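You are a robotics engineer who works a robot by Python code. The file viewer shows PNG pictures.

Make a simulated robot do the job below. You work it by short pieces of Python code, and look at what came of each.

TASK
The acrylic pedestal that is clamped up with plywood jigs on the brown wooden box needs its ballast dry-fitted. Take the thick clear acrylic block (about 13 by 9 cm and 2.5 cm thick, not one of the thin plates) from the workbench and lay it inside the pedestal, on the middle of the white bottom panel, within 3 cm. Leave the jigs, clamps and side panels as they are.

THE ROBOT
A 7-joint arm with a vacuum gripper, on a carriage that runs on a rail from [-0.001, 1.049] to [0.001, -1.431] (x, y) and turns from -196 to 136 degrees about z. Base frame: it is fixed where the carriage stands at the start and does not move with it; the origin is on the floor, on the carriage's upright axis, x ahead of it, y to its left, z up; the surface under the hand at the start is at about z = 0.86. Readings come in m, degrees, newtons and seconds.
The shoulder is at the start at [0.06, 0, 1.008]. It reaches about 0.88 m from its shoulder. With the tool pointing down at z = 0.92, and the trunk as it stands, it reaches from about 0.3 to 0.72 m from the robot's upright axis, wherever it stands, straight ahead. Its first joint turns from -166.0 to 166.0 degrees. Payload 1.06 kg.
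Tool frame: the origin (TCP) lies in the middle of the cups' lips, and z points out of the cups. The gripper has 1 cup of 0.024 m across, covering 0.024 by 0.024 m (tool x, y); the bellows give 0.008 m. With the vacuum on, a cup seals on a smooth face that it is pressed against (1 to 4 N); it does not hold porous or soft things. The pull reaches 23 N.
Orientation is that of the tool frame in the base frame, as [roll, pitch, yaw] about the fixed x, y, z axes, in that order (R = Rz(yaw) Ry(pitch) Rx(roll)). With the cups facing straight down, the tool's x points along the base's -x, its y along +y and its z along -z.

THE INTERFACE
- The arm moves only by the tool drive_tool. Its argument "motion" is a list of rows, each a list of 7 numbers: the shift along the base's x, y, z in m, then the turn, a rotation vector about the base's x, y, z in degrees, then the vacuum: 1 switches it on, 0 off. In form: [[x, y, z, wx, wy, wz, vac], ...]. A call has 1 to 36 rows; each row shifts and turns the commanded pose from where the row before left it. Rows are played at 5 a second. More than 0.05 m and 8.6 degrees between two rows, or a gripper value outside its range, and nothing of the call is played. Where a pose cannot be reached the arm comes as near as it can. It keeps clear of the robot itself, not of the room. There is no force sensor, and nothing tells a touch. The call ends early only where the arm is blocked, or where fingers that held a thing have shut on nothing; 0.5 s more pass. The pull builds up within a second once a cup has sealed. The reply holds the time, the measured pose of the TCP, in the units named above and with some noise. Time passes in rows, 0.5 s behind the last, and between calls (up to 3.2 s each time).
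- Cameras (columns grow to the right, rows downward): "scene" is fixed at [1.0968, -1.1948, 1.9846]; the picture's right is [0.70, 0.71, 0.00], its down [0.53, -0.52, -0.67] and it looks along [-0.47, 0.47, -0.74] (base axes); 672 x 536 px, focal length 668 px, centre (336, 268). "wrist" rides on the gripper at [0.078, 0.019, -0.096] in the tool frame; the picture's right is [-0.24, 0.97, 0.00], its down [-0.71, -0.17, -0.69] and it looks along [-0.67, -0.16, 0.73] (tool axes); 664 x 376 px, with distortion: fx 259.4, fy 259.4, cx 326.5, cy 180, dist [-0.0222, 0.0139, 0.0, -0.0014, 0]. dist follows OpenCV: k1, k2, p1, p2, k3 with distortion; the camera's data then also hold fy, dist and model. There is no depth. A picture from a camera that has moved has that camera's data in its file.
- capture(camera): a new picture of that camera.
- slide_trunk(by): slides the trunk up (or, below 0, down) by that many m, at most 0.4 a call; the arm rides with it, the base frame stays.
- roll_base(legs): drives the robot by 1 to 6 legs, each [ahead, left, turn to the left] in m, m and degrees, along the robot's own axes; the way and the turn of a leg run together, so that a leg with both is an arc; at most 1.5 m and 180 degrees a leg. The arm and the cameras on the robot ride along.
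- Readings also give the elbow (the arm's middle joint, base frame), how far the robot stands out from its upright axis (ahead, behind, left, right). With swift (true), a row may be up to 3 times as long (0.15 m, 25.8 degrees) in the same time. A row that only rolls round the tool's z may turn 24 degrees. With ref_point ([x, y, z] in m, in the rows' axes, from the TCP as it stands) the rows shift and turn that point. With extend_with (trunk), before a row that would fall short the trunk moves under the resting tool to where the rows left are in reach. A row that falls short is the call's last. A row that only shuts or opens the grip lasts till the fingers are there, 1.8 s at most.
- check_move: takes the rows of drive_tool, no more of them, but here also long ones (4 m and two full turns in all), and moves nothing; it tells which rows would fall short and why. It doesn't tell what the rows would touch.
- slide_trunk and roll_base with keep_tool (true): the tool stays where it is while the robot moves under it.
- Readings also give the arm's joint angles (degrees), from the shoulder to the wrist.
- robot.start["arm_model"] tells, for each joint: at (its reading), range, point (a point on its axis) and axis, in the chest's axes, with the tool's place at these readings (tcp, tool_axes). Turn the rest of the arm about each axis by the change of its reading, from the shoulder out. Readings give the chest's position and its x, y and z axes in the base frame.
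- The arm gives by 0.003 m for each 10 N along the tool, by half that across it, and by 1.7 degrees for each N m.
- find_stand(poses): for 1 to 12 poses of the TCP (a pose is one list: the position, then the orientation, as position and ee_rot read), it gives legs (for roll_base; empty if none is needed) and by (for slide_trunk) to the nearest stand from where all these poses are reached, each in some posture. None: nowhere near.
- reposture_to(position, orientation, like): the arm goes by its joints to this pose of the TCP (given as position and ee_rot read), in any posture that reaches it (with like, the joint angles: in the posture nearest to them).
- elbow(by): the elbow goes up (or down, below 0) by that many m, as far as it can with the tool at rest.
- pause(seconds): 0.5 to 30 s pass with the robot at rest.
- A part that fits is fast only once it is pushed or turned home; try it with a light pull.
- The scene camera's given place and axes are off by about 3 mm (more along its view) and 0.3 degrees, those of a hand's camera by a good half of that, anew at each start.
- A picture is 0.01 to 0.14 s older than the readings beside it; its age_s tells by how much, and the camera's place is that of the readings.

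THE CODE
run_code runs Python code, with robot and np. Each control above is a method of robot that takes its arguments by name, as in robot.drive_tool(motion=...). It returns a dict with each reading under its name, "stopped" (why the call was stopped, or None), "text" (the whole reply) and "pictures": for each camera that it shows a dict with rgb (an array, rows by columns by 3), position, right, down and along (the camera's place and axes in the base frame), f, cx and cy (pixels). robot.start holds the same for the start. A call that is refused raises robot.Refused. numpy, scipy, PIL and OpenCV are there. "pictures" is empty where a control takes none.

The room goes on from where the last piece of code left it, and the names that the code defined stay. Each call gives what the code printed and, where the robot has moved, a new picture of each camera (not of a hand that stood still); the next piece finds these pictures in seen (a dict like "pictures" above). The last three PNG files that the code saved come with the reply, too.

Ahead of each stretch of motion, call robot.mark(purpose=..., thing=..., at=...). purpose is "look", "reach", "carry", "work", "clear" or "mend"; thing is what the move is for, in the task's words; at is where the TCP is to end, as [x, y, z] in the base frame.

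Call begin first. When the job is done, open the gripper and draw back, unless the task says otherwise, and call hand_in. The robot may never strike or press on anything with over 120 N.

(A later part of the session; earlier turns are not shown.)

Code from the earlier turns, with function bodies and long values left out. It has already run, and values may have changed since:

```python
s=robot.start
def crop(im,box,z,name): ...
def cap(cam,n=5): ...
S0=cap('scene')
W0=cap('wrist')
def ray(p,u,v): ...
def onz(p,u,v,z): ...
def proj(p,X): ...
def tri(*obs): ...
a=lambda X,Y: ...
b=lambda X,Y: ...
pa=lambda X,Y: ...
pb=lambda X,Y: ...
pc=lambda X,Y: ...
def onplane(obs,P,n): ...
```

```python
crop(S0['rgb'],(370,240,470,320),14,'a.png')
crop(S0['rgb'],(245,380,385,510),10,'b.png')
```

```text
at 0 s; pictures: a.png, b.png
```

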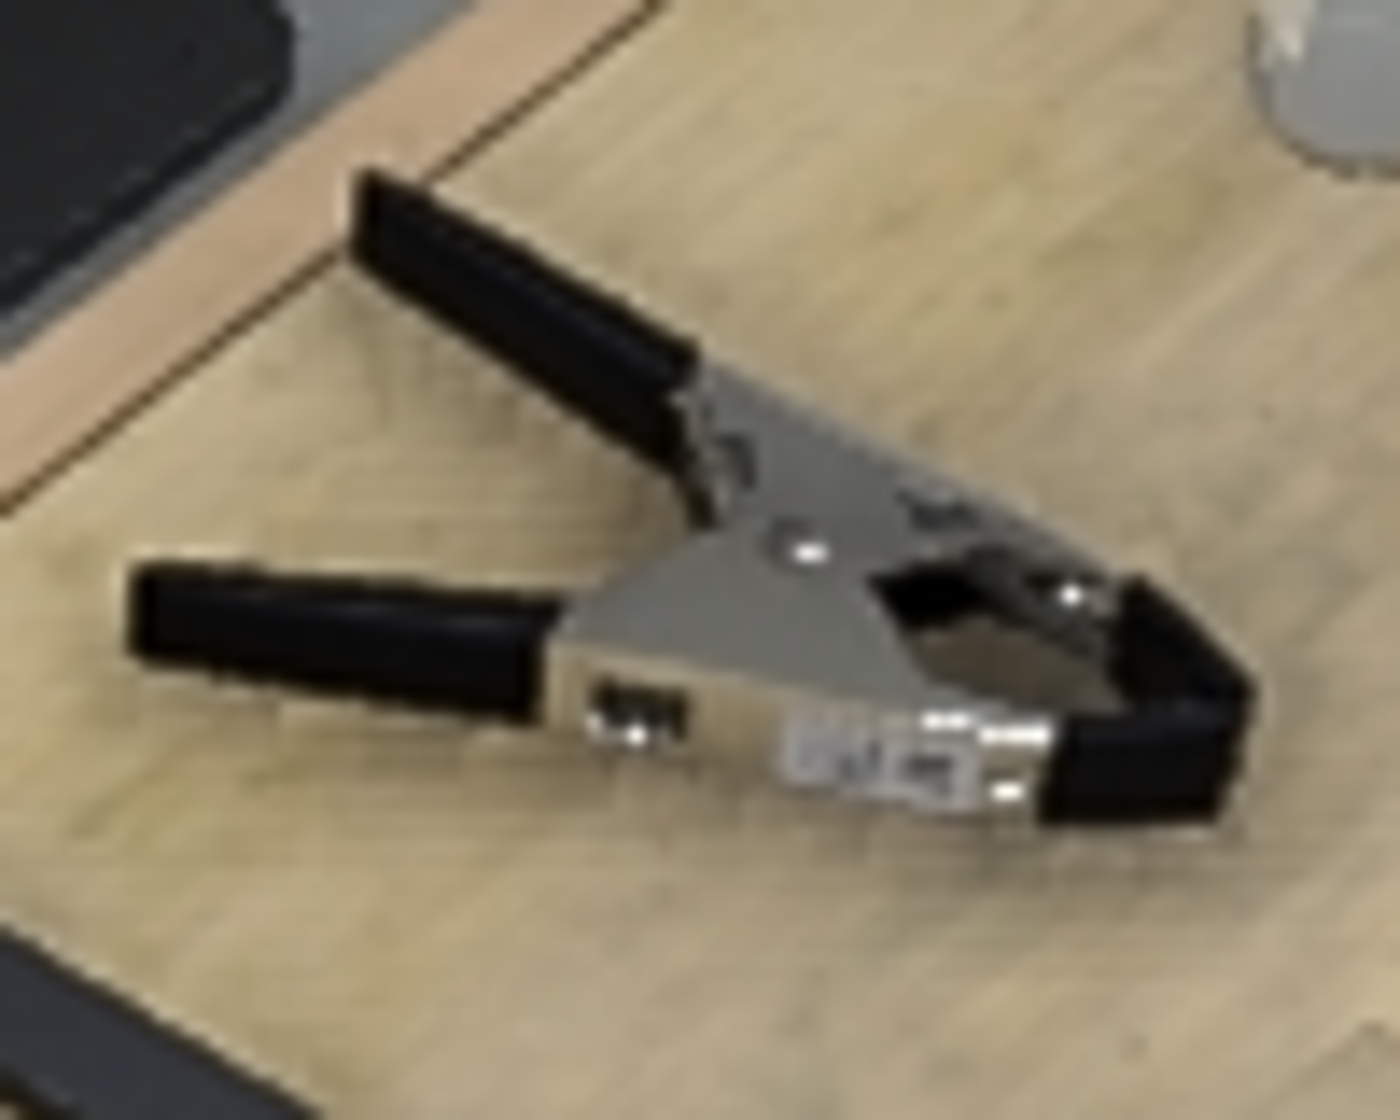

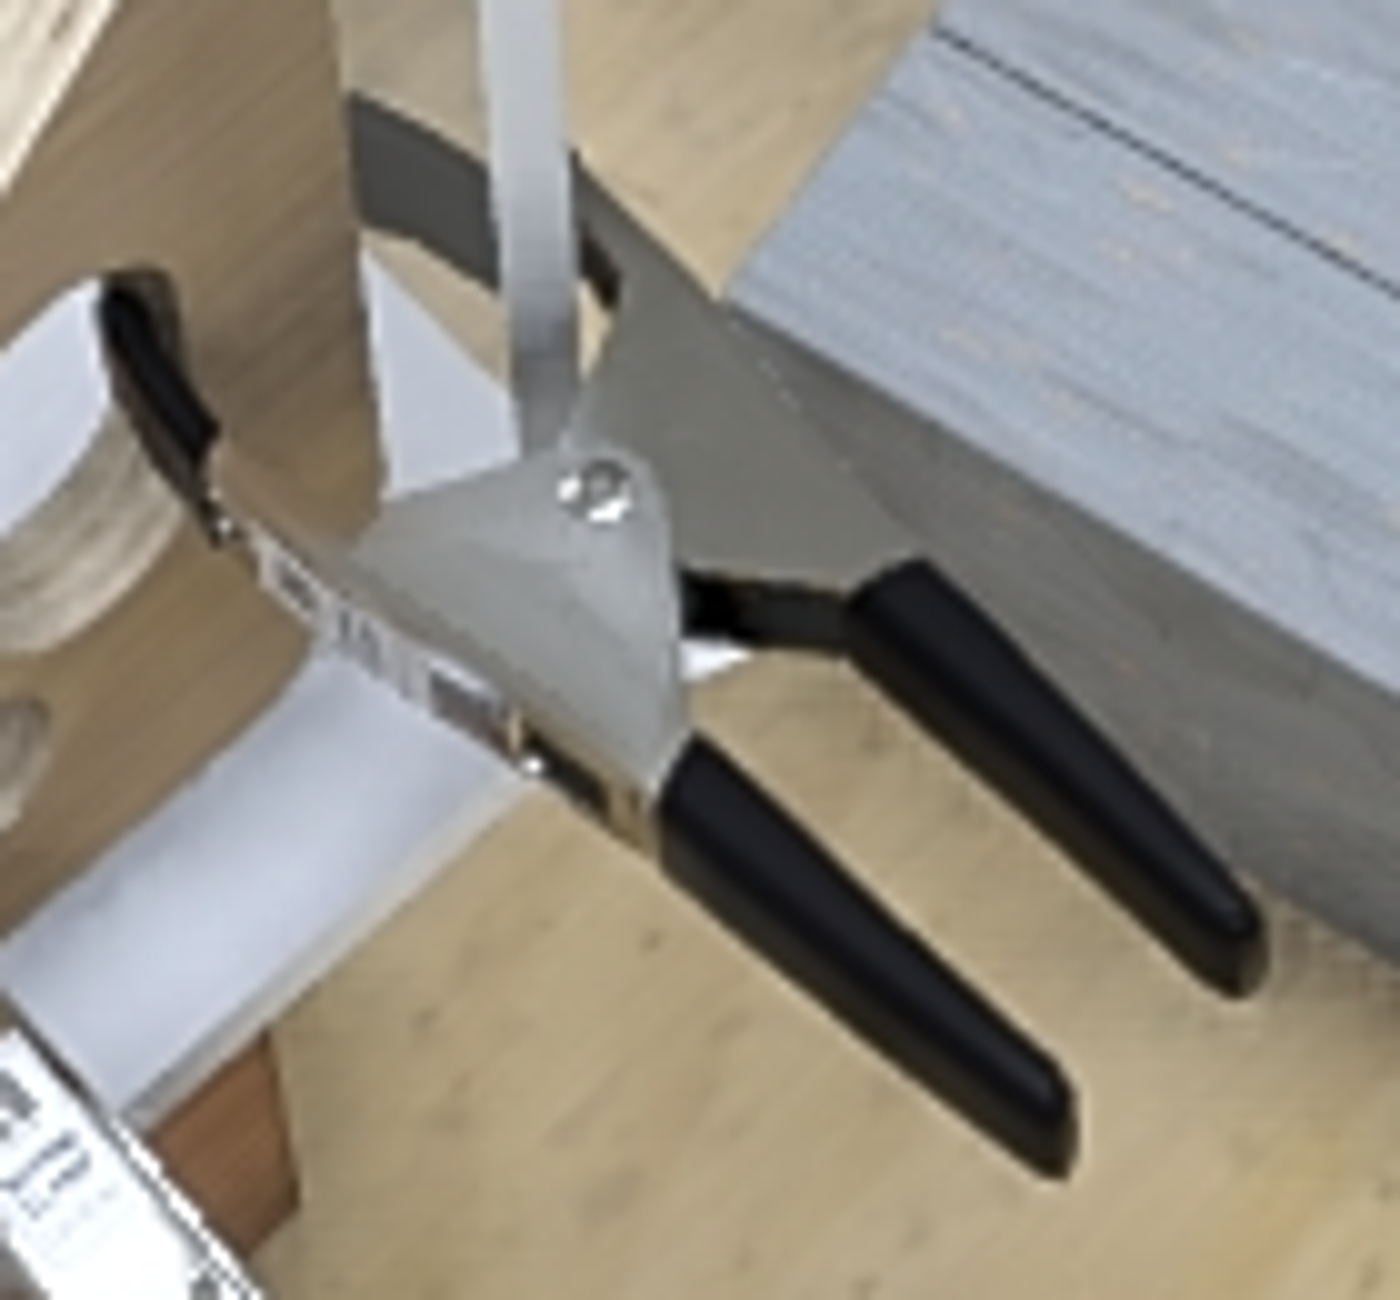

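```python
qa=lambda X,Y:(S0,370+X/14,240+Y/14)
qb=lambda X,Y:(S0,245+X/10,380+Y/10)
d=lambda A,B:round(float(np.linalg.norm(A-B)),4)
z=0.887
print('bench',d(onz(*qa(132,575),z),onz(*qa(1252,705),z)),d(onz(*qa(362,175),z),onz(*qa(1255,690),z)),d(onz(*qa(132,575),z),onz(*qa(803,548),z)))
for z in(1.05,1.1,1.15,1.2):
    print(z,d(onz(*qb(1068,1110),z),onz(*qb(115,282),z)),d(onz(*qb(1068,1110),z),onz(*qb(598,492),z)),onz(*qb(115,282),z).round(3),onz(*qb(1068,1110),z).round(3),onz(*pa(30,318),z).round(3))
from scipy.spatial.transform import Rotation as Rot
for P in ([0.592,0.013,0.885],[0.32,0,1.30],[0.28,0,1.25],[0.58,0,1.22],[0.63,0,1.3]):
    print(P,robot.find_stand(poses=[P+[180,0,180]])['text'])
```

```text
bench 0.1722 0.1694 0.1046
1.05 0.2009 0.1216 [ 0.625 -0.904  1.05 ] [ 0.825 -0.894  1.05 ] [ 0.25 -0.86  1.05]
1.1 0.1902 0.1151 [ 0.65 -0.92  1.1 ] [ 0.84 -0.91  1.1 ] [ 0.295 -0.878  1.1  ]
1.15 0.1794 0.1085 [ 0.675 -0.935  1.15 ] [ 0.854 -0.926  1.15 ] [ 0.34  -0.896  1.15 ]
1.2 0.1687 0.102 [ 0.701 -0.951  1.2  ] [ 0.869 -0.942  1.2  ] [ 0.386 -0.913  1.2  ]
[0.592, 0.013, 0.885] legs: []
by: 0.0
[0.32, 0, 1.3] legs: []
by: 0.1
[0.28, 0, 1.25] legs: []
by: 0.0
[0.58, 0, 1.22] legs: []
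by: 0.1
[0.63, 0, 1.3] legs: None
by: None
at 0 s; pictures: scene, wrist
```

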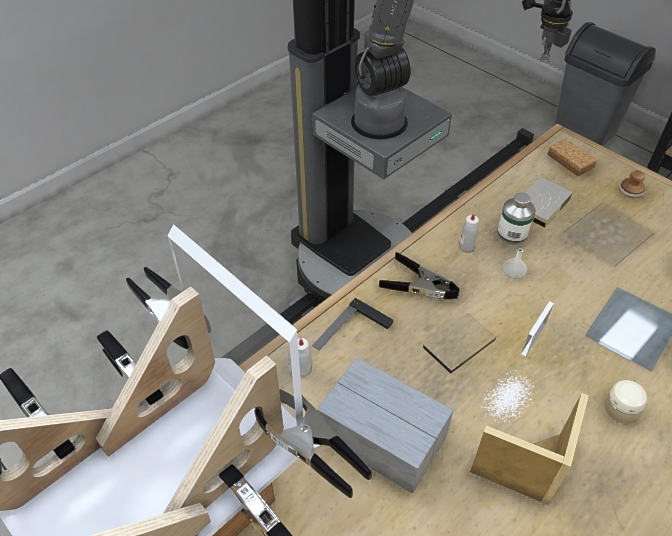

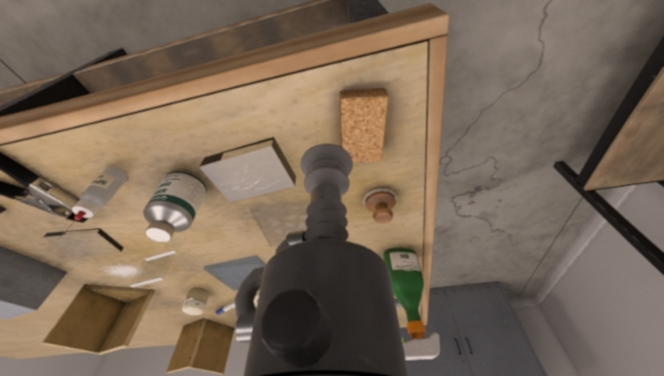

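```python
from scipy.special import comb
def bez(ctrl,n=400):
    c=np.array(ctrl,float);k=len(c)-1;t=np.linspace(0,1,n)[:,None]
    return sum(comb(k,i)*t**i*(1-t)**(k-i)*c[i] for i in range(k+1))
def rows_for(path,yaw=0,vac=0,step=0.04,n=None,yawspan=(0,1)):
    L=np.r_[0,np.cumsum(np.linalg.norm(np.diff(path,axis=0),axis=1))]
    if n is None: n=max(3,int(np.ceil(1.5*L[-1]/step)))
    t=np.linspace(0,1,n+1); u=3*t**2-2*t**3
    P=np.stack([np.interp(u*L[-1],L,path[:,i]) for i in range(3)],1)
    w=np.clip((u-yawspan[0])/(yawspan[1]-yawspan[0]),0,1)*yaw
    return [[*map(float,P[i+1]-P[i]),0,0,float(w[i+1]-w[i]),vac] for i in range(n)]
p0=np.array(s['position']); H=np.array([0.592,0.013,0.935])
rows=rows_for(bez([p0,[0.56,0.045,1.06],[0.592,0.013,1.01],H]),yaw=19,yawspan=(0,0.85))
ck=robot.check_move(motion=rows); print(ck['text'])
```

```text
every row is in reach
at 0 s; pictures: scene, wrist
```

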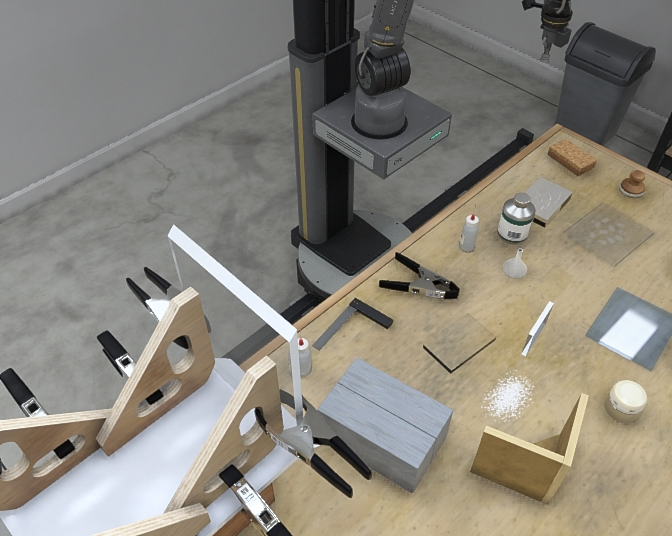

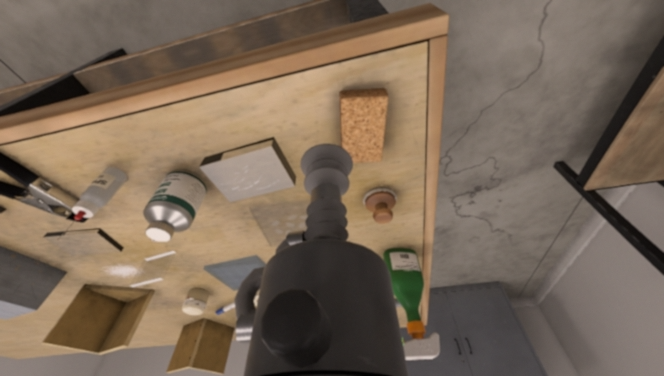

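```python
robot.mark(purpose='reach',thing='thick clear acrylic block',at=[0.592,0.013,0.885])
r=robot.drive_tool(motion=rows); print(r['text'])
W1=cap('wrist',3)
crop(W1['rgb'],(180,40,480,240),4.5,'a.png')
```

```text
time_s: 3.1
position: [0.5925, 0.0135, 0.9354]
ee_rot: [-179.8, 0.0, -161.0]
joint angles: [23.0, 37.2, 35.6, 85.9, -23.2, 64.4, -1.9]
elbow: [0.2743, -0.0665, 1.2549]
joints allow a turn about the tool's z of: [220.0, -190.0]
trunk travel left (down, up): [-0.415, 0.175]
robot x, y, heading: [0.0014, 0.0018, -0.3]
stands out: [0.642, 0.223, 1.26, 1.641]
chest position: [-0.0001, 0.0003, 1.0077]
chest axes: [[1.0, 0.0, 0.0], [0.0, 1.0, 0.0], [0.0, 0.0, 1.0]]
at 3 s; pictures: scene, wrist, a.png
```

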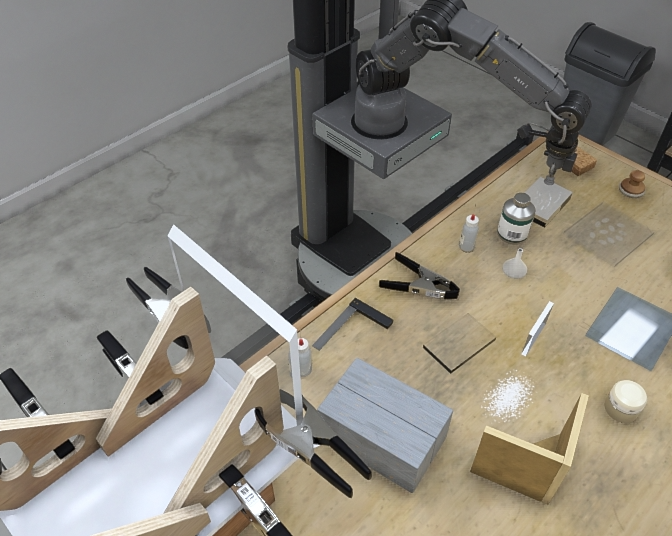

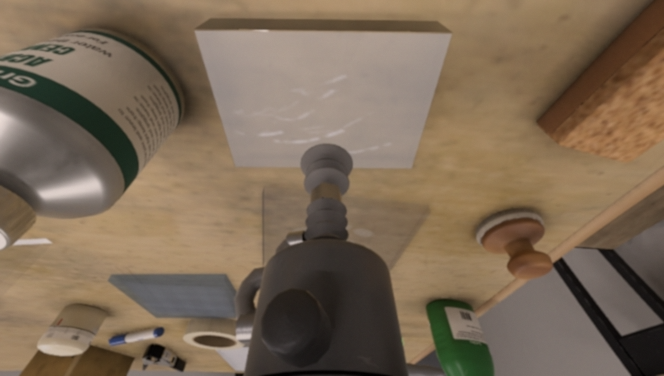

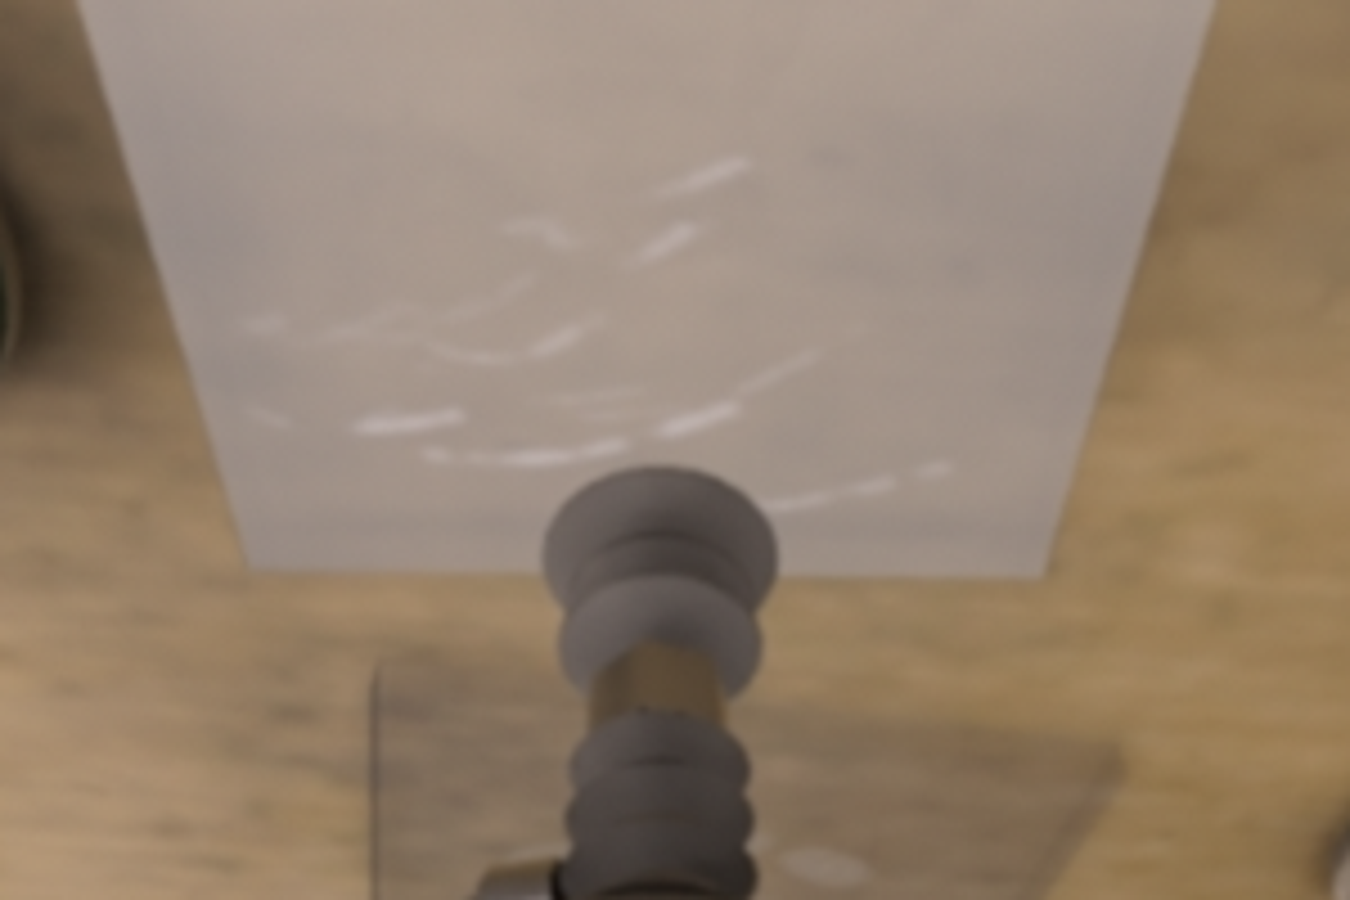

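```python
crop(W1['rgb'],(180,10,470,180),5,'a.png')
c1=[(451.5,33.5),(180+1045/4.5,40+577/4.5),(180+250/4.5,40+568/4.5),(195.5,30)]
c0=[(893,232),(1152,675),(445,858),(105,460)]
for A,B in zip(c1,c0): print(tri((W1,*A),b(*B)))
for z in (0.884,0.886,0.888):
    C=np.array([onz(W1,*A,z) for A in c1]);print(z,C.mean(0).round(4),np.linalg.norm(C-np.roll(C,1,0),axis=1).round(4))
e=C[0]+C[1]-C[2]-C[3];print(np.degrees(np.arctan2(e[1],e[0])))
print(proj(W1,r['position']))
```

```text
(array([0.5415, 0.0723, 0.8863]), [0.0006, 0.0006])
(array([0.6298, 0.0805, 0.887 ]), [0.0009, 0.0009])
(array([ 0.6419, -0.048 ,  0.8868]), [0.0019, 0.0019])
(array([ 0.5512, -0.0537,  0.889 ]), [0.0004, 0.0004])
0.884 [0.5917 0.0124 0.884 ] [0.1297 0.09   0.131  0.0899]
0.886 [0.5906 0.0123 0.886 ] [0.1279 0.0888 0.1292 0.0886]
0.888 [0.5895 0.0122 0.888 ] [0.1261 0.0876 0.1274 0.0874]
94.79576850041038
[[325.10574844 166.54302815]]
at 3 s; pictures: a.png
```

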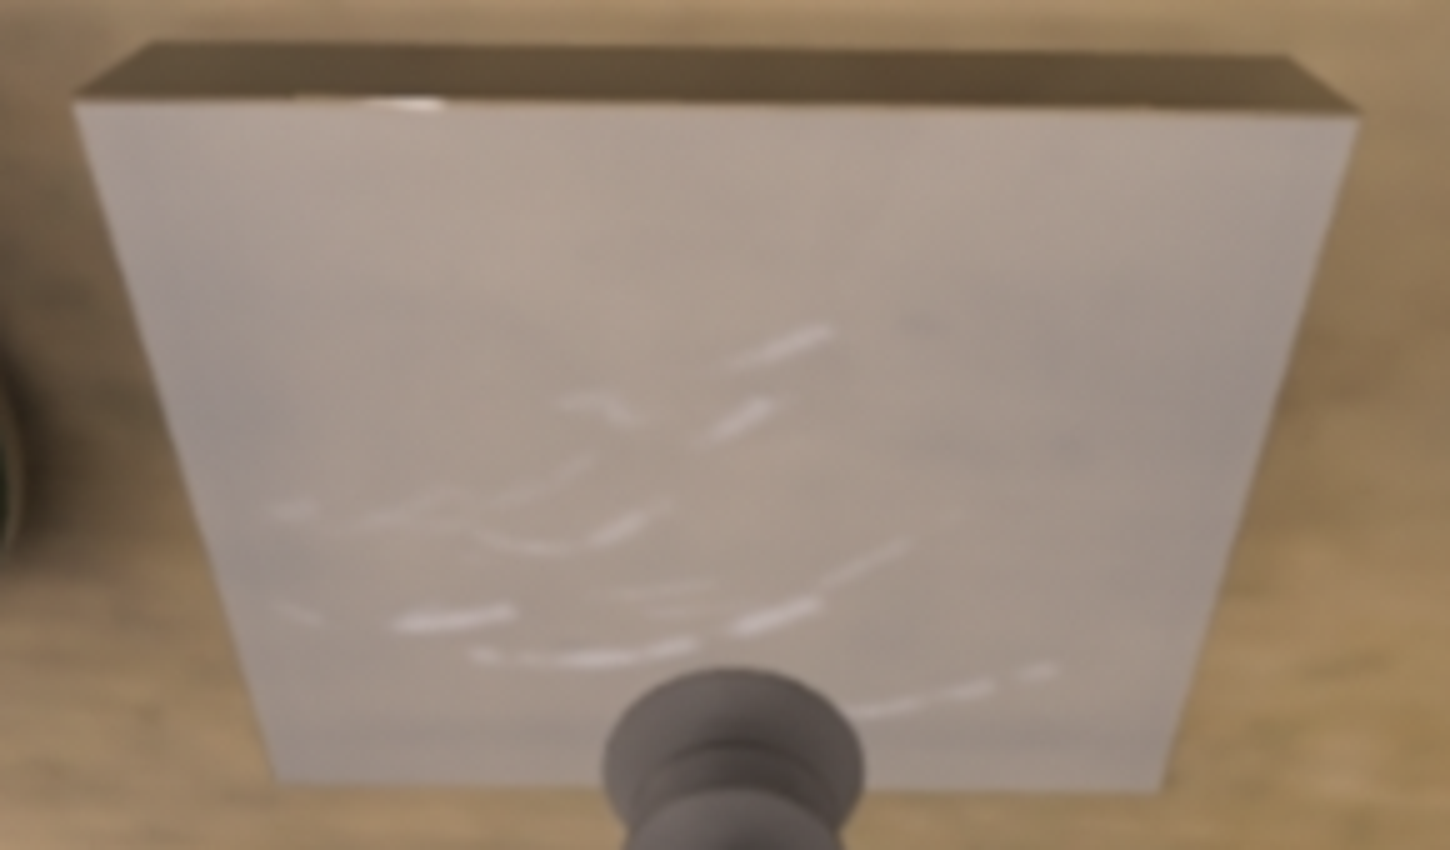

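```python
p=np.array(r['position']); G=np.array([0.5915,0.013,0.8815])
rows=rows_for(bez([p,G]),n=5,vac=0)
for x in rows[-2:]: x[6]=1
rows+=[[0,0,0,0,0,0,1]]*2
robot.mark(purpose='reach',thing='thick clear acrylic block',at=G.tolist())
r=robot.drive_tool(motion=rows); print(r['text'])
W2=cap('wrist',3)
```

```text
time_s: 4.6
position: [0.5922, 0.0115, 0.884]
ee_rot: [-179.7, 0.1, -161.0]
joint angles: [21.8, 40.9, 33.2, 88.6, -25.2, 58.0, -0.5]
elbow: [0.2927, -0.0706, 1.2378]
joints allow a turn about the tool's z of: [230.0, -190.0]
trunk travel left (down, up): [-0.415, 0.175]
robot x, y, heading: [0.0014, 0.0018, -0.3]
stands out: [0.644, 0.223, 1.26, 1.641]
chest position: [-0.0005, 0.0002, 1.0078]
chest axes: [[1.0, 0.0, 0.0004], [0.0, 1.0, 0.0001], [-0.0004, -0.0001, 1.0]]
at 5 s; pictures: scene, wrist
```

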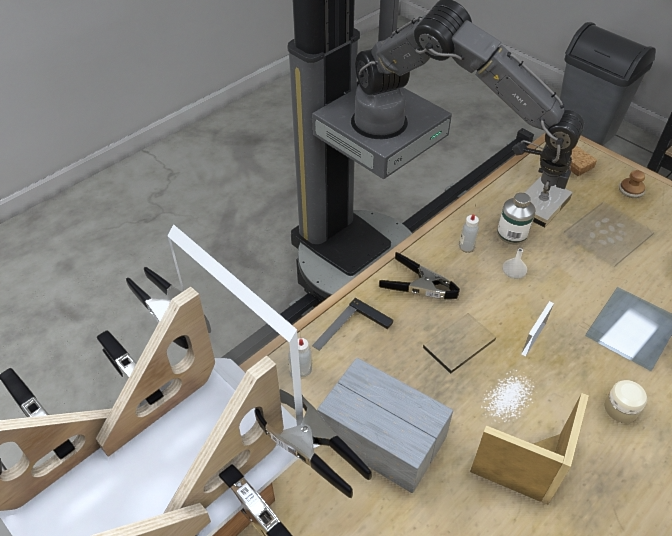

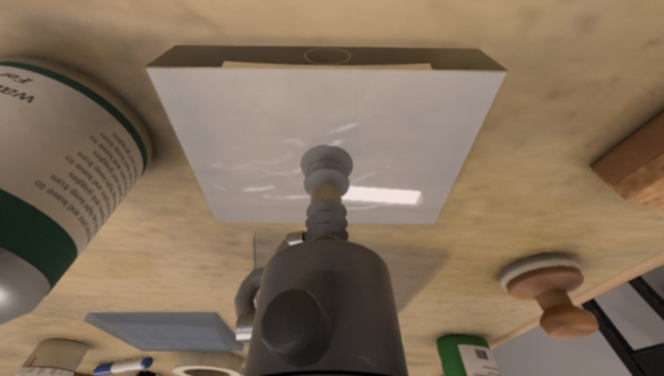

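```python
robot.mark(purpose='carry',thing='thick clear acrylic block',at=[0.592,0.013,1.05])
r=robot.slide_trunk(by=0.165); print(r['text'])
W3=cap('wrist',3)
```

```text
time_s: 7.2
position: [0.5918, 0.0136, 1.0457]
ee_rot: [-179.9, -0.1, -161.0]
joint angles: [22.2, 41.3, 33.7, 88.8, -25.8, 57.9, -0.1]
elbow: [0.2936, -0.0727, 1.3982]
trunk travel left (down, up): [-0.58, 0.01]
robot x, y, heading: [0.0014, 0.0018, -0.3]
stands out: [0.644, 0.223, 1.26, 1.641]
chest position: [0.001, 0.0006, 1.1713]
chest axes: [[1.0, 0.0, -0.0002], [0.0, 1.0, 0.0], [0.0002, 0.0, 1.0]]
at 7 s; pictures: scene, wrist
```

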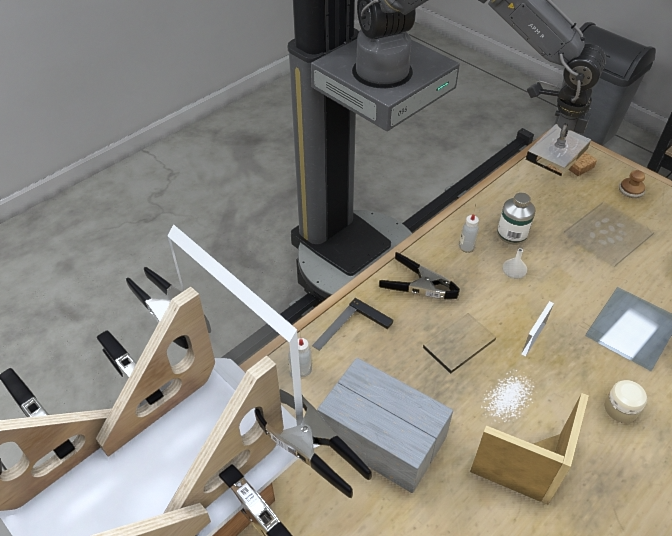

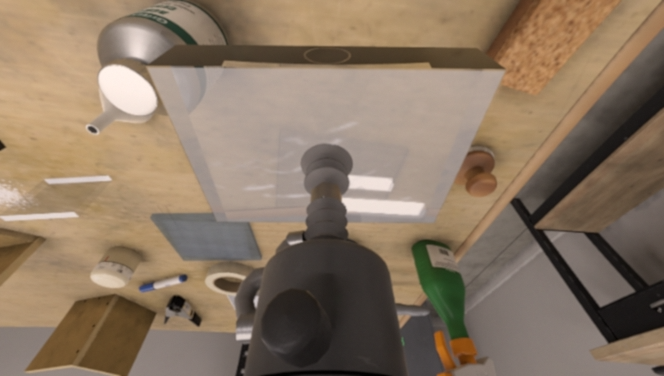

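```python
p=np.array(r['position']); Cp=np.array([0.335,0.0,1.31])
rows=rows_for(bez([p,Cp]),yaw=-5.1,vac=1,step=0.042)
ck=robot.check_move(motion=rows+[[0.27,0,-0.05,0,0,0,1],[0,0,-0.2,0,0,0,1]]); print(ck['text'],len(rows))
if 'every row is in reach' in ck['text']:
    robot.mark(purpose='carry',thing='thick clear acrylic block',at=Cp.tolist())
    r=robot.drive_tool(motion=rows); print(r['text'])
    W4=cap('wrist',3)
```

```text
every row is in reach 14
time_s: 10.7
position: [0.3363, -0.0008, 1.311]
ee_rot: [179.9, 0.0, -165.6]
joint angles: [32.5, -21.6, 23.4, 113.6, 8.6, 86.5, -25.4]
elbow: [-0.0091, 0.0594, 1.4926]
joints allow a turn about the tool's z of: [10.0, -160.0]
trunk travel left (down, up): [-0.58, 0.01]
robot x, y, heading: [0.0014, 0.0018, -0.3]
stands out: [0.38, 0.223, 1.26, 1.641]
chest position: [0.0001, -0.0, 1.1709]
chest axes: [[1.0, 0.0, 0.0], [0.0, 1.0, 0.0], [0.0, 0.0, 1.0]]
at 11 s; pictures: scene, wrist
```

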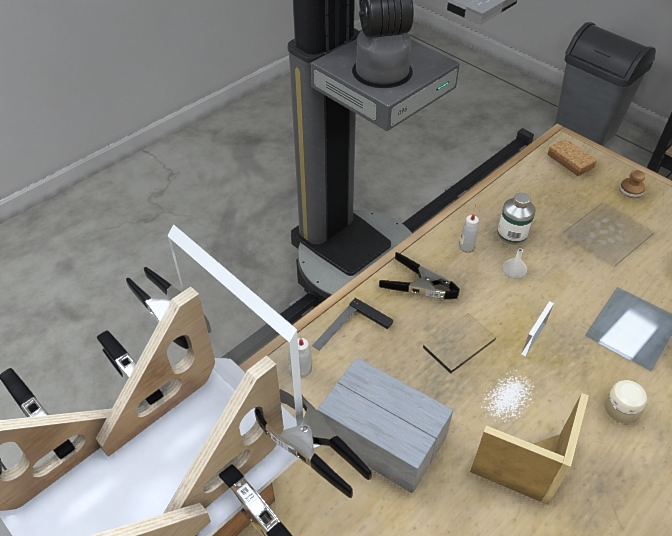

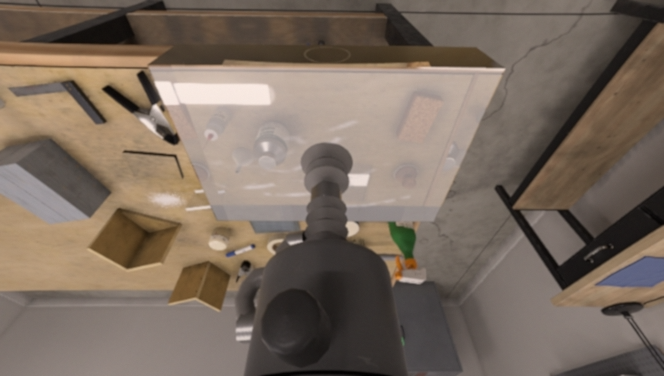

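```python
robot.mark(purpose='carry',thing='thick clear acrylic block',at=[0.336,-1.09,1.311])
r=robot.roll_base(legs=[[0,-1.09,0]]); print(r['text'])
W5=cap('wrist',4); S5=cap('scene',3)
crop(W5['rgb'],(0,0,332,376),4,'a.png');crop(W5['rgb'],(332,0,664,376),4,'b.png')
```

```text
time_s: 16.5
position: [0.3366, -1.1129, 1.3101]
ee_rot: [179.8, 0.0, -167.1]
joint angles: [32.6, -21.7, 23.4, 113.7, 8.6, 86.4, -24.9]
elbow: [-0.0071, -1.0493, 1.495]
trunk travel left (down, up): [-0.579, 0.011]
robot x, y, heading: [0.0037, -1.1077, -0.9]
stands out: [0.38, 0.223, 2.369, 0.534]
chest position: [0.0011, -1.1081, 1.1729]
chest axes: [[0.9999, -0.0148, -0.0001], [0.0148, 0.9999, -0.0002], [0.0001, 0.0002, 1.0]]
at 16 s; pictures: scene, wrist, a.png, b.png
```

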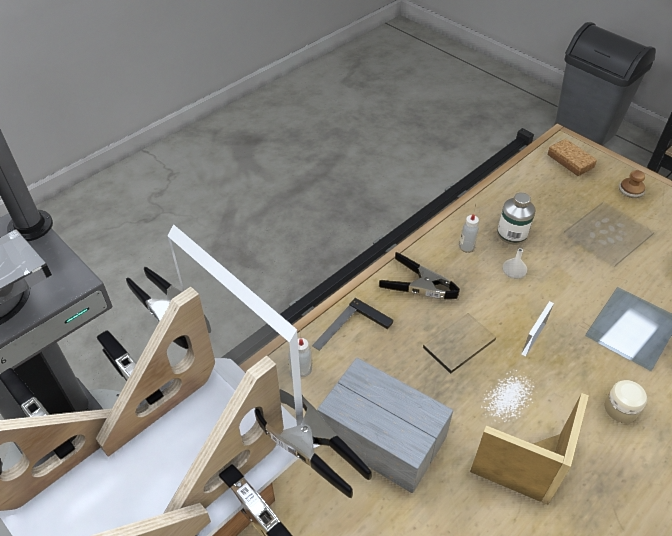

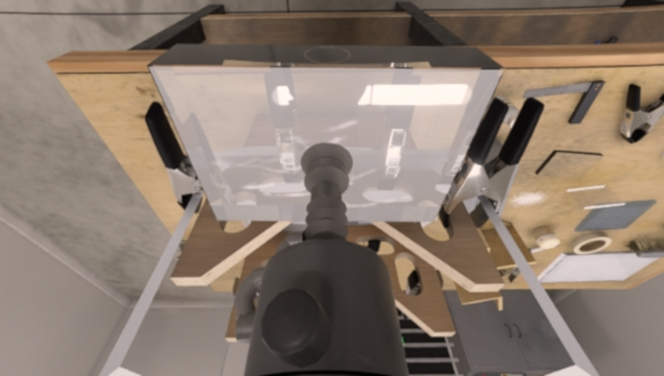

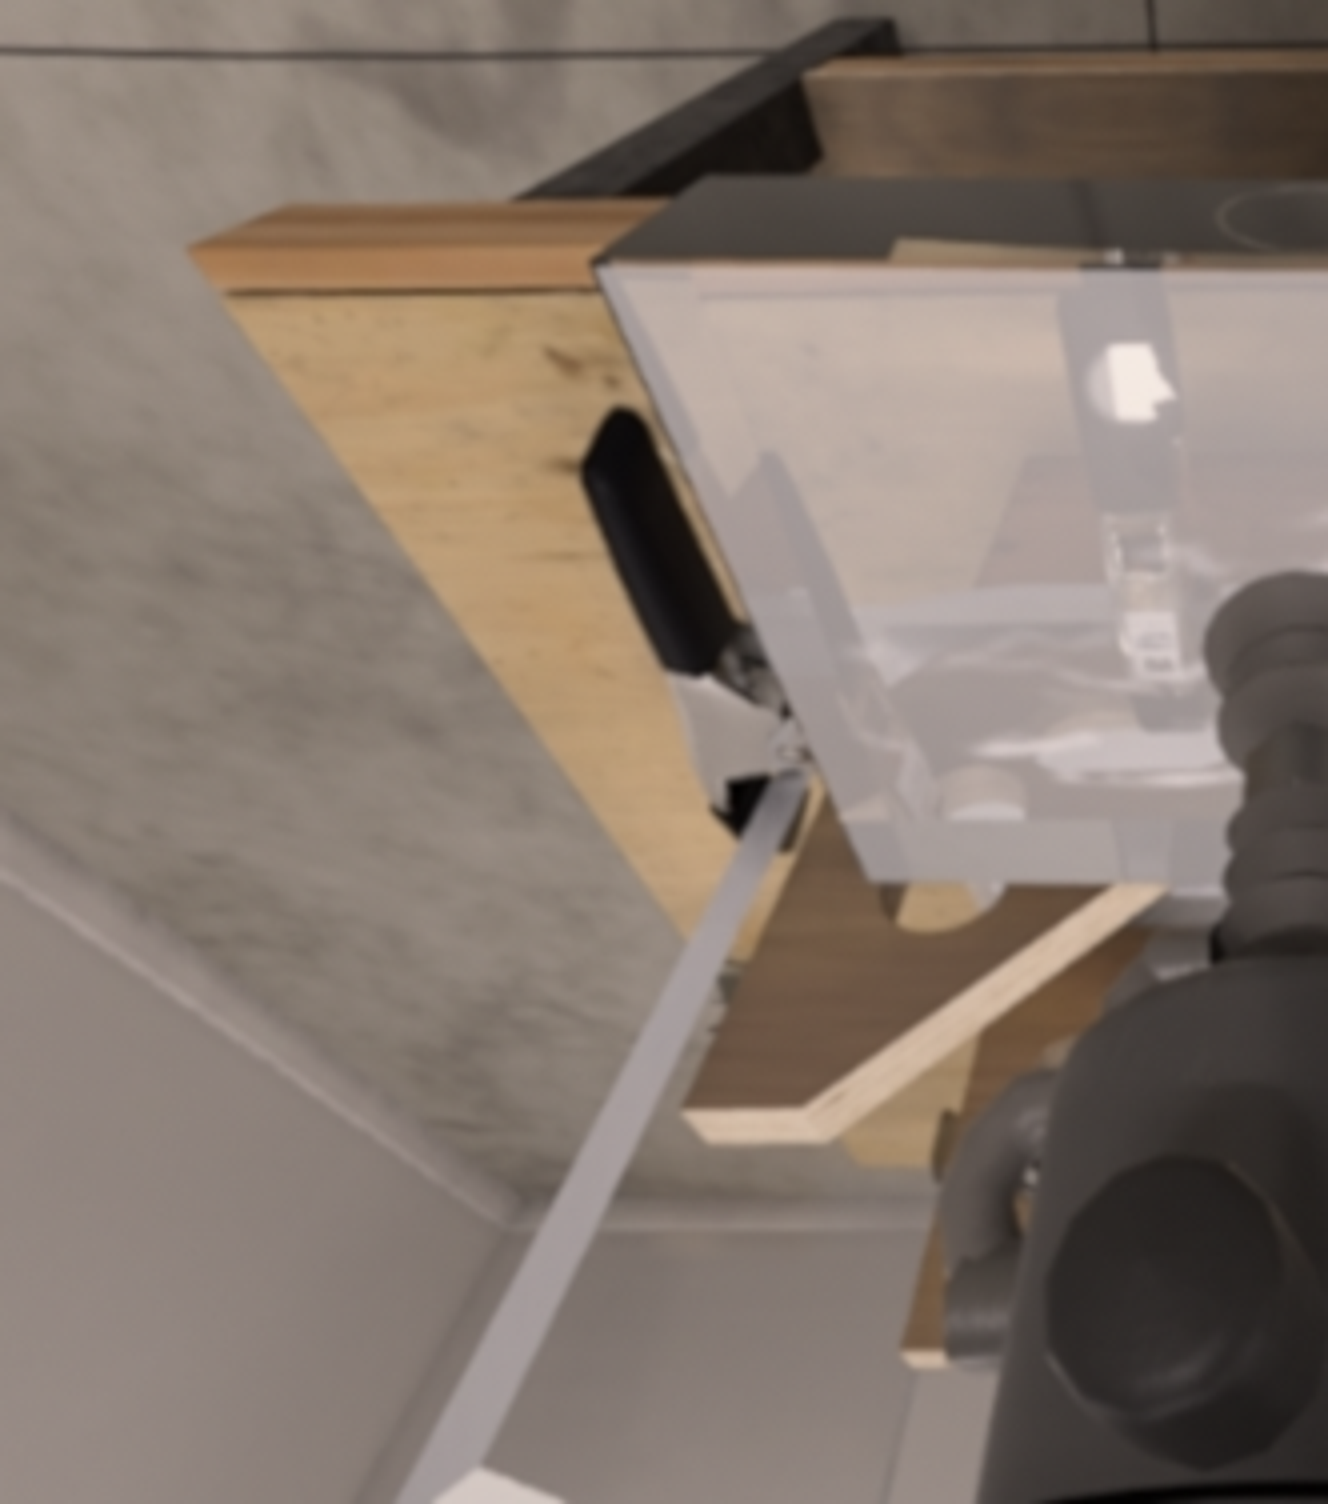

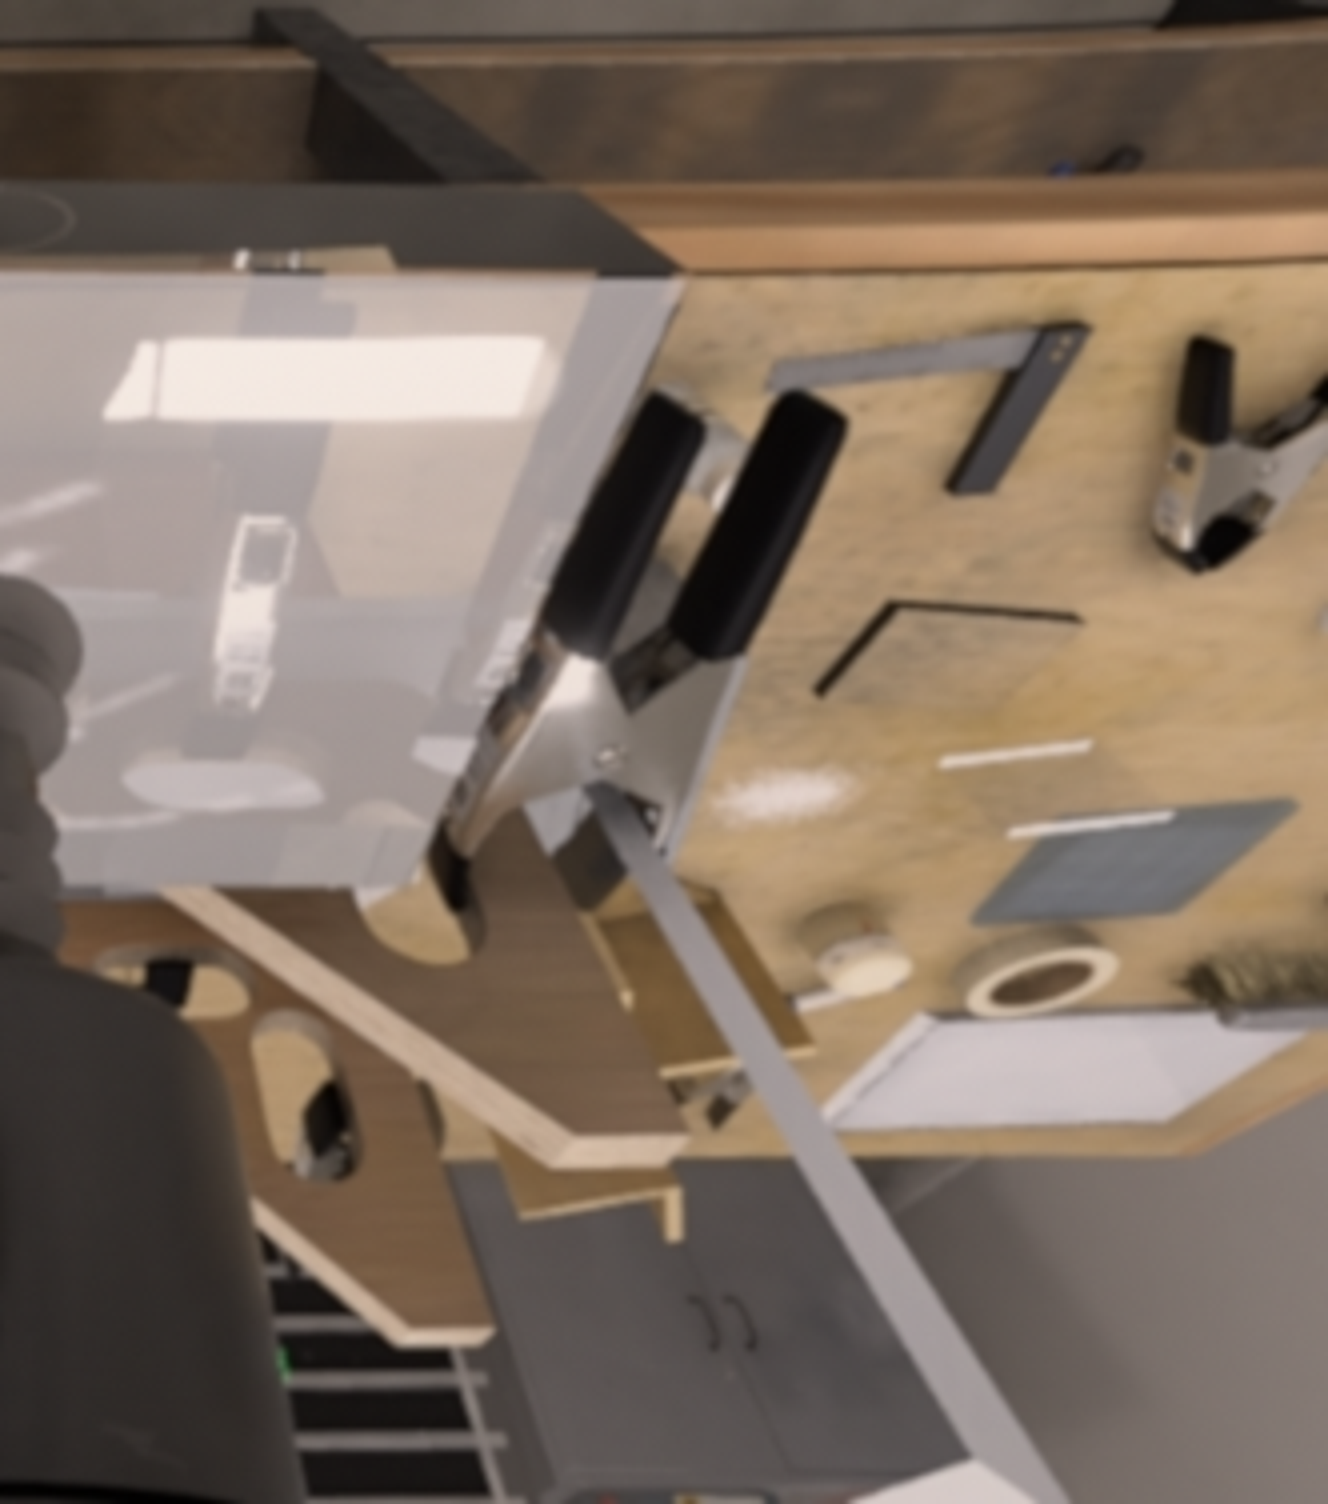

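```python
wa=lambda X,Y:(W5,X/4,Y/4)
wb=lambda X,Y:(W5,332+X/4,Y/4)
print(W5['position'],W5['right'],W5['along'])
prs={'A-x+y':((692,1137),(280,422)),'A+x+y':((668,1166),(325,462)),'A-x-y':((572,1135),(172,492)),'A+x-y':((550,1166),(218,533)),
'C-x+y':((495,1328),(698,800)),'C-x-y':((405,1328),(588,885)),'C+x+y':((483,1345),(750,848)),'C+x-y':((395,1345),(640,932)),'panel':((972,1457),(152,148))}
T={}
for k,(w,sn) in prs.items():
    T[k],res=tri(wb(*w),pa(*sn));print(k,T[k],res)
zt=np.mean([T[k][2] for k in T if k!='panel']);print('jig top',zt)
for X in [(682,1110),(803,1107),(707,1143),(828,1141),(900,1352)]: print(onz(*wa(*X),zt).round(4))
print('panel -y',onz(*wa(480,1468),T['panel'][2]).round(4))
print('floor z',np.interp(zt,[1.18,1.335],[0.95,1.15]))
print('check bench: square corner',tri(wb(1092,325),pa(1185,483)), 'plate', tri(wb(818,695),(S0,400+230/4.5,120+1128/4.5)))
crop(S5['rgb'],(0,220,70,300),14,'a.png')
```

```text
[ 0.2544 -1.1139  1.4055] [0.0144 0.9999 0.002 ] [ 0.6828 -0.0083 -0.7306]
A-x+y [ 0.5329 -0.9194  1.2792] [0.0022, 0.0022]
A+x+y [ 0.5508 -0.9187  1.2792] [0.0017, 0.0017]
A-x-y [ 0.5321 -0.9522  1.2787] [0.0026, 0.0026]
A+x-y [ 0.5508 -0.9517  1.279 ] [0.0024, 0.0024]
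C-x+y [ 0.6933 -0.9202  1.2793] [0.0028, 0.0028]
C-x-y [ 0.6933 -0.9537  1.2791] [0.0035, 0.0035]
C+x+y [ 0.7115 -0.9198  1.2797] [0.0021, 0.0021]
C+x-y [ 0.7113 -0.9532  1.2797] [0.0032, 0.0032]
panel [ 0.5033 -0.919   1.3569] [0.0011, 0.0011]
jig top 1.2792374999999998
[ 0.5077 -1.2784  1.2792]
[ 0.5065 -1.2465  1.2792]
[ 0.5267 -1.2797  1.2792]
[ 0.5259 -1.2465  1.2792]
[ 0.7088 -1.279   1.2792]
panel -y [ 0.4999 -1.2806  1.3569]
floor z 1.0780483870967739
check bench: square corner (array([ 0.48  , -0.5263,  0.8703]), [0.0028, 0.0028]) plate (array([ 0.7412, -0.5261,  0.87  ]), [0.0036, 0.0036])
at 16 s; pictures: a.png
```

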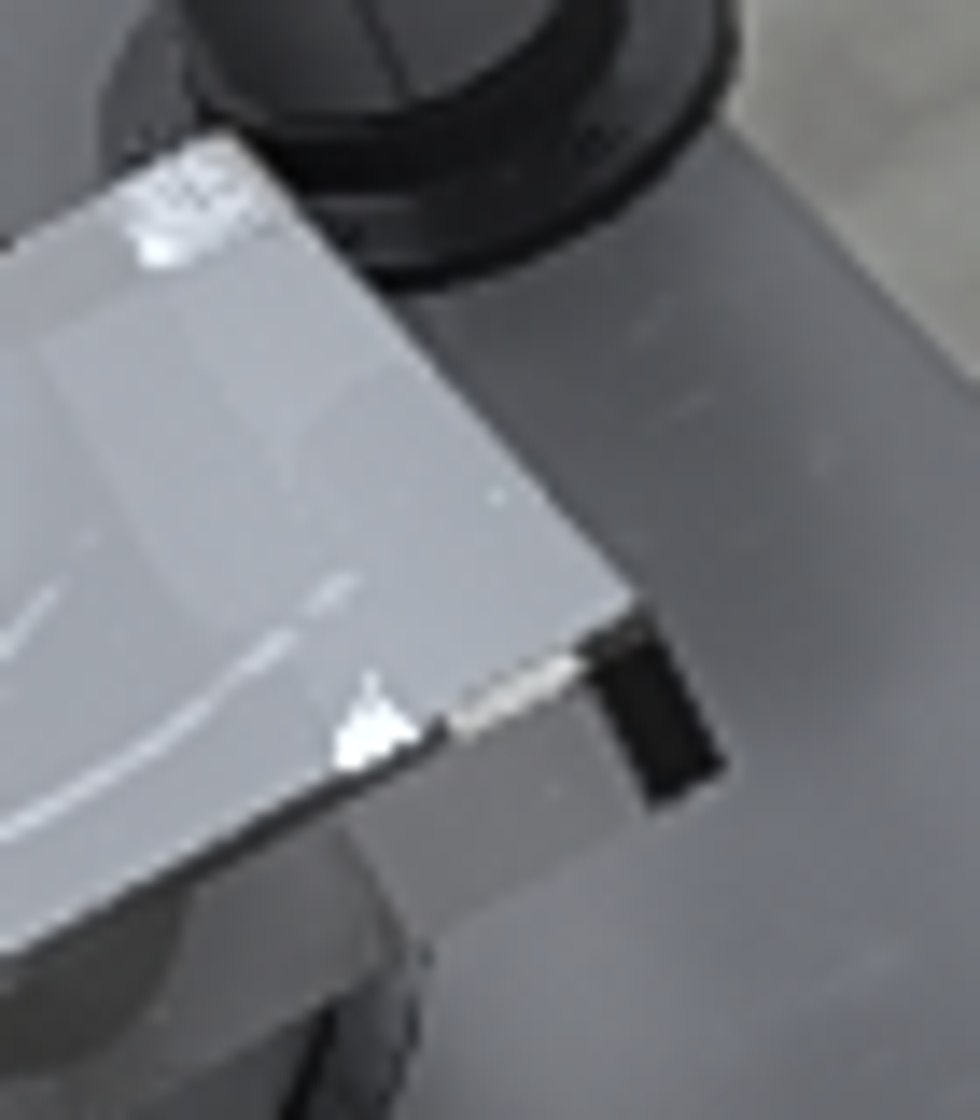

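```python
p=np.array(r['position']); A=np.array([0.621,-1.099,1.225])
path=bez([p,[0.58,-1.099,1.31],[0.621,-1.099,1.31],[0.621,-1.099,1.30],A])
rows=rows_for(path,yaw=0.7,vac=1,step=0.036)
print((p+np.cumsum(np.array(rows)[:,:3],0)).round(3))
ck=robot.check_move(motion=rows+[[0,0,-0.125,0,0,0,1]]); print(ck['text'],len(rows))
if 'every row is in reach' in ck['text']:
    robot.mark(purpose='carry',thing='thick clear acrylic block',at=[0.621,-1.099,1.103])
    r=robot.drive_tool(motion=rows); print(r['text'])
    W6=cap('wrist',4); S6=cap('scene',3)
    crop(W6['rgb'],(0,0,332,376),4,'a.png');crop(W6['rgb'],(332,0,664,376),4,'b.png');crop(S6['rgb'],(0,336,260,536),6,'c.png')
```

```text
[[ 0.341 -1.113  1.31 ]
 [ 0.353 -1.112  1.31 ]
 [ 0.373 -1.111  1.31 ]
 [ 0.397 -1.109  1.31 ]
 [ 0.427 -1.108  1.31 ]
 [ 0.459 -1.106  1.31 ]
 [ 0.493 -1.104  1.31 ]
 [ 0.527 -1.103  1.309]
 [ 0.561 -1.101  1.307]
 [ 0.593 -1.1    1.302]
 [ 0.616 -1.099  1.285]
 [ 0.62  -1.099  1.261]
 [ 0.621 -1.099  1.242]
 [ 0.621 -1.099  1.229]
 [ 0.621 -1.099  1.225]]
every row is in reach 15
time_s: 19.9
position: [0.6203, -1.1008, 1.2236]
ee_rot: [179.7, -0.1, -166.7]
joint angles: [16.8, 35.7, 32.0, 64.9, -17.9, 84.4, -2.2]
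elbow: [0.2757, -1.1595, 1.4207]
joints allow a turn about the tool's z of: [190.0, -190.0]
trunk travel left (down, up): [-0.579, 0.011]
robot x, y, heading: [0.0037, -1.108, -0.9]
stands out: [0.665, 0.223, 2.37, 0.534]
chest position: [0.0013, -1.1086, 1.1727]
chest axes: [[0.9999, -0.0149, -0.0002], [0.0149, 0.9999, 0.0], [0.0002, 0.0, 1.0]]
at 20 s; pictures: scene, wrist, a.png, b.png, c.png
```

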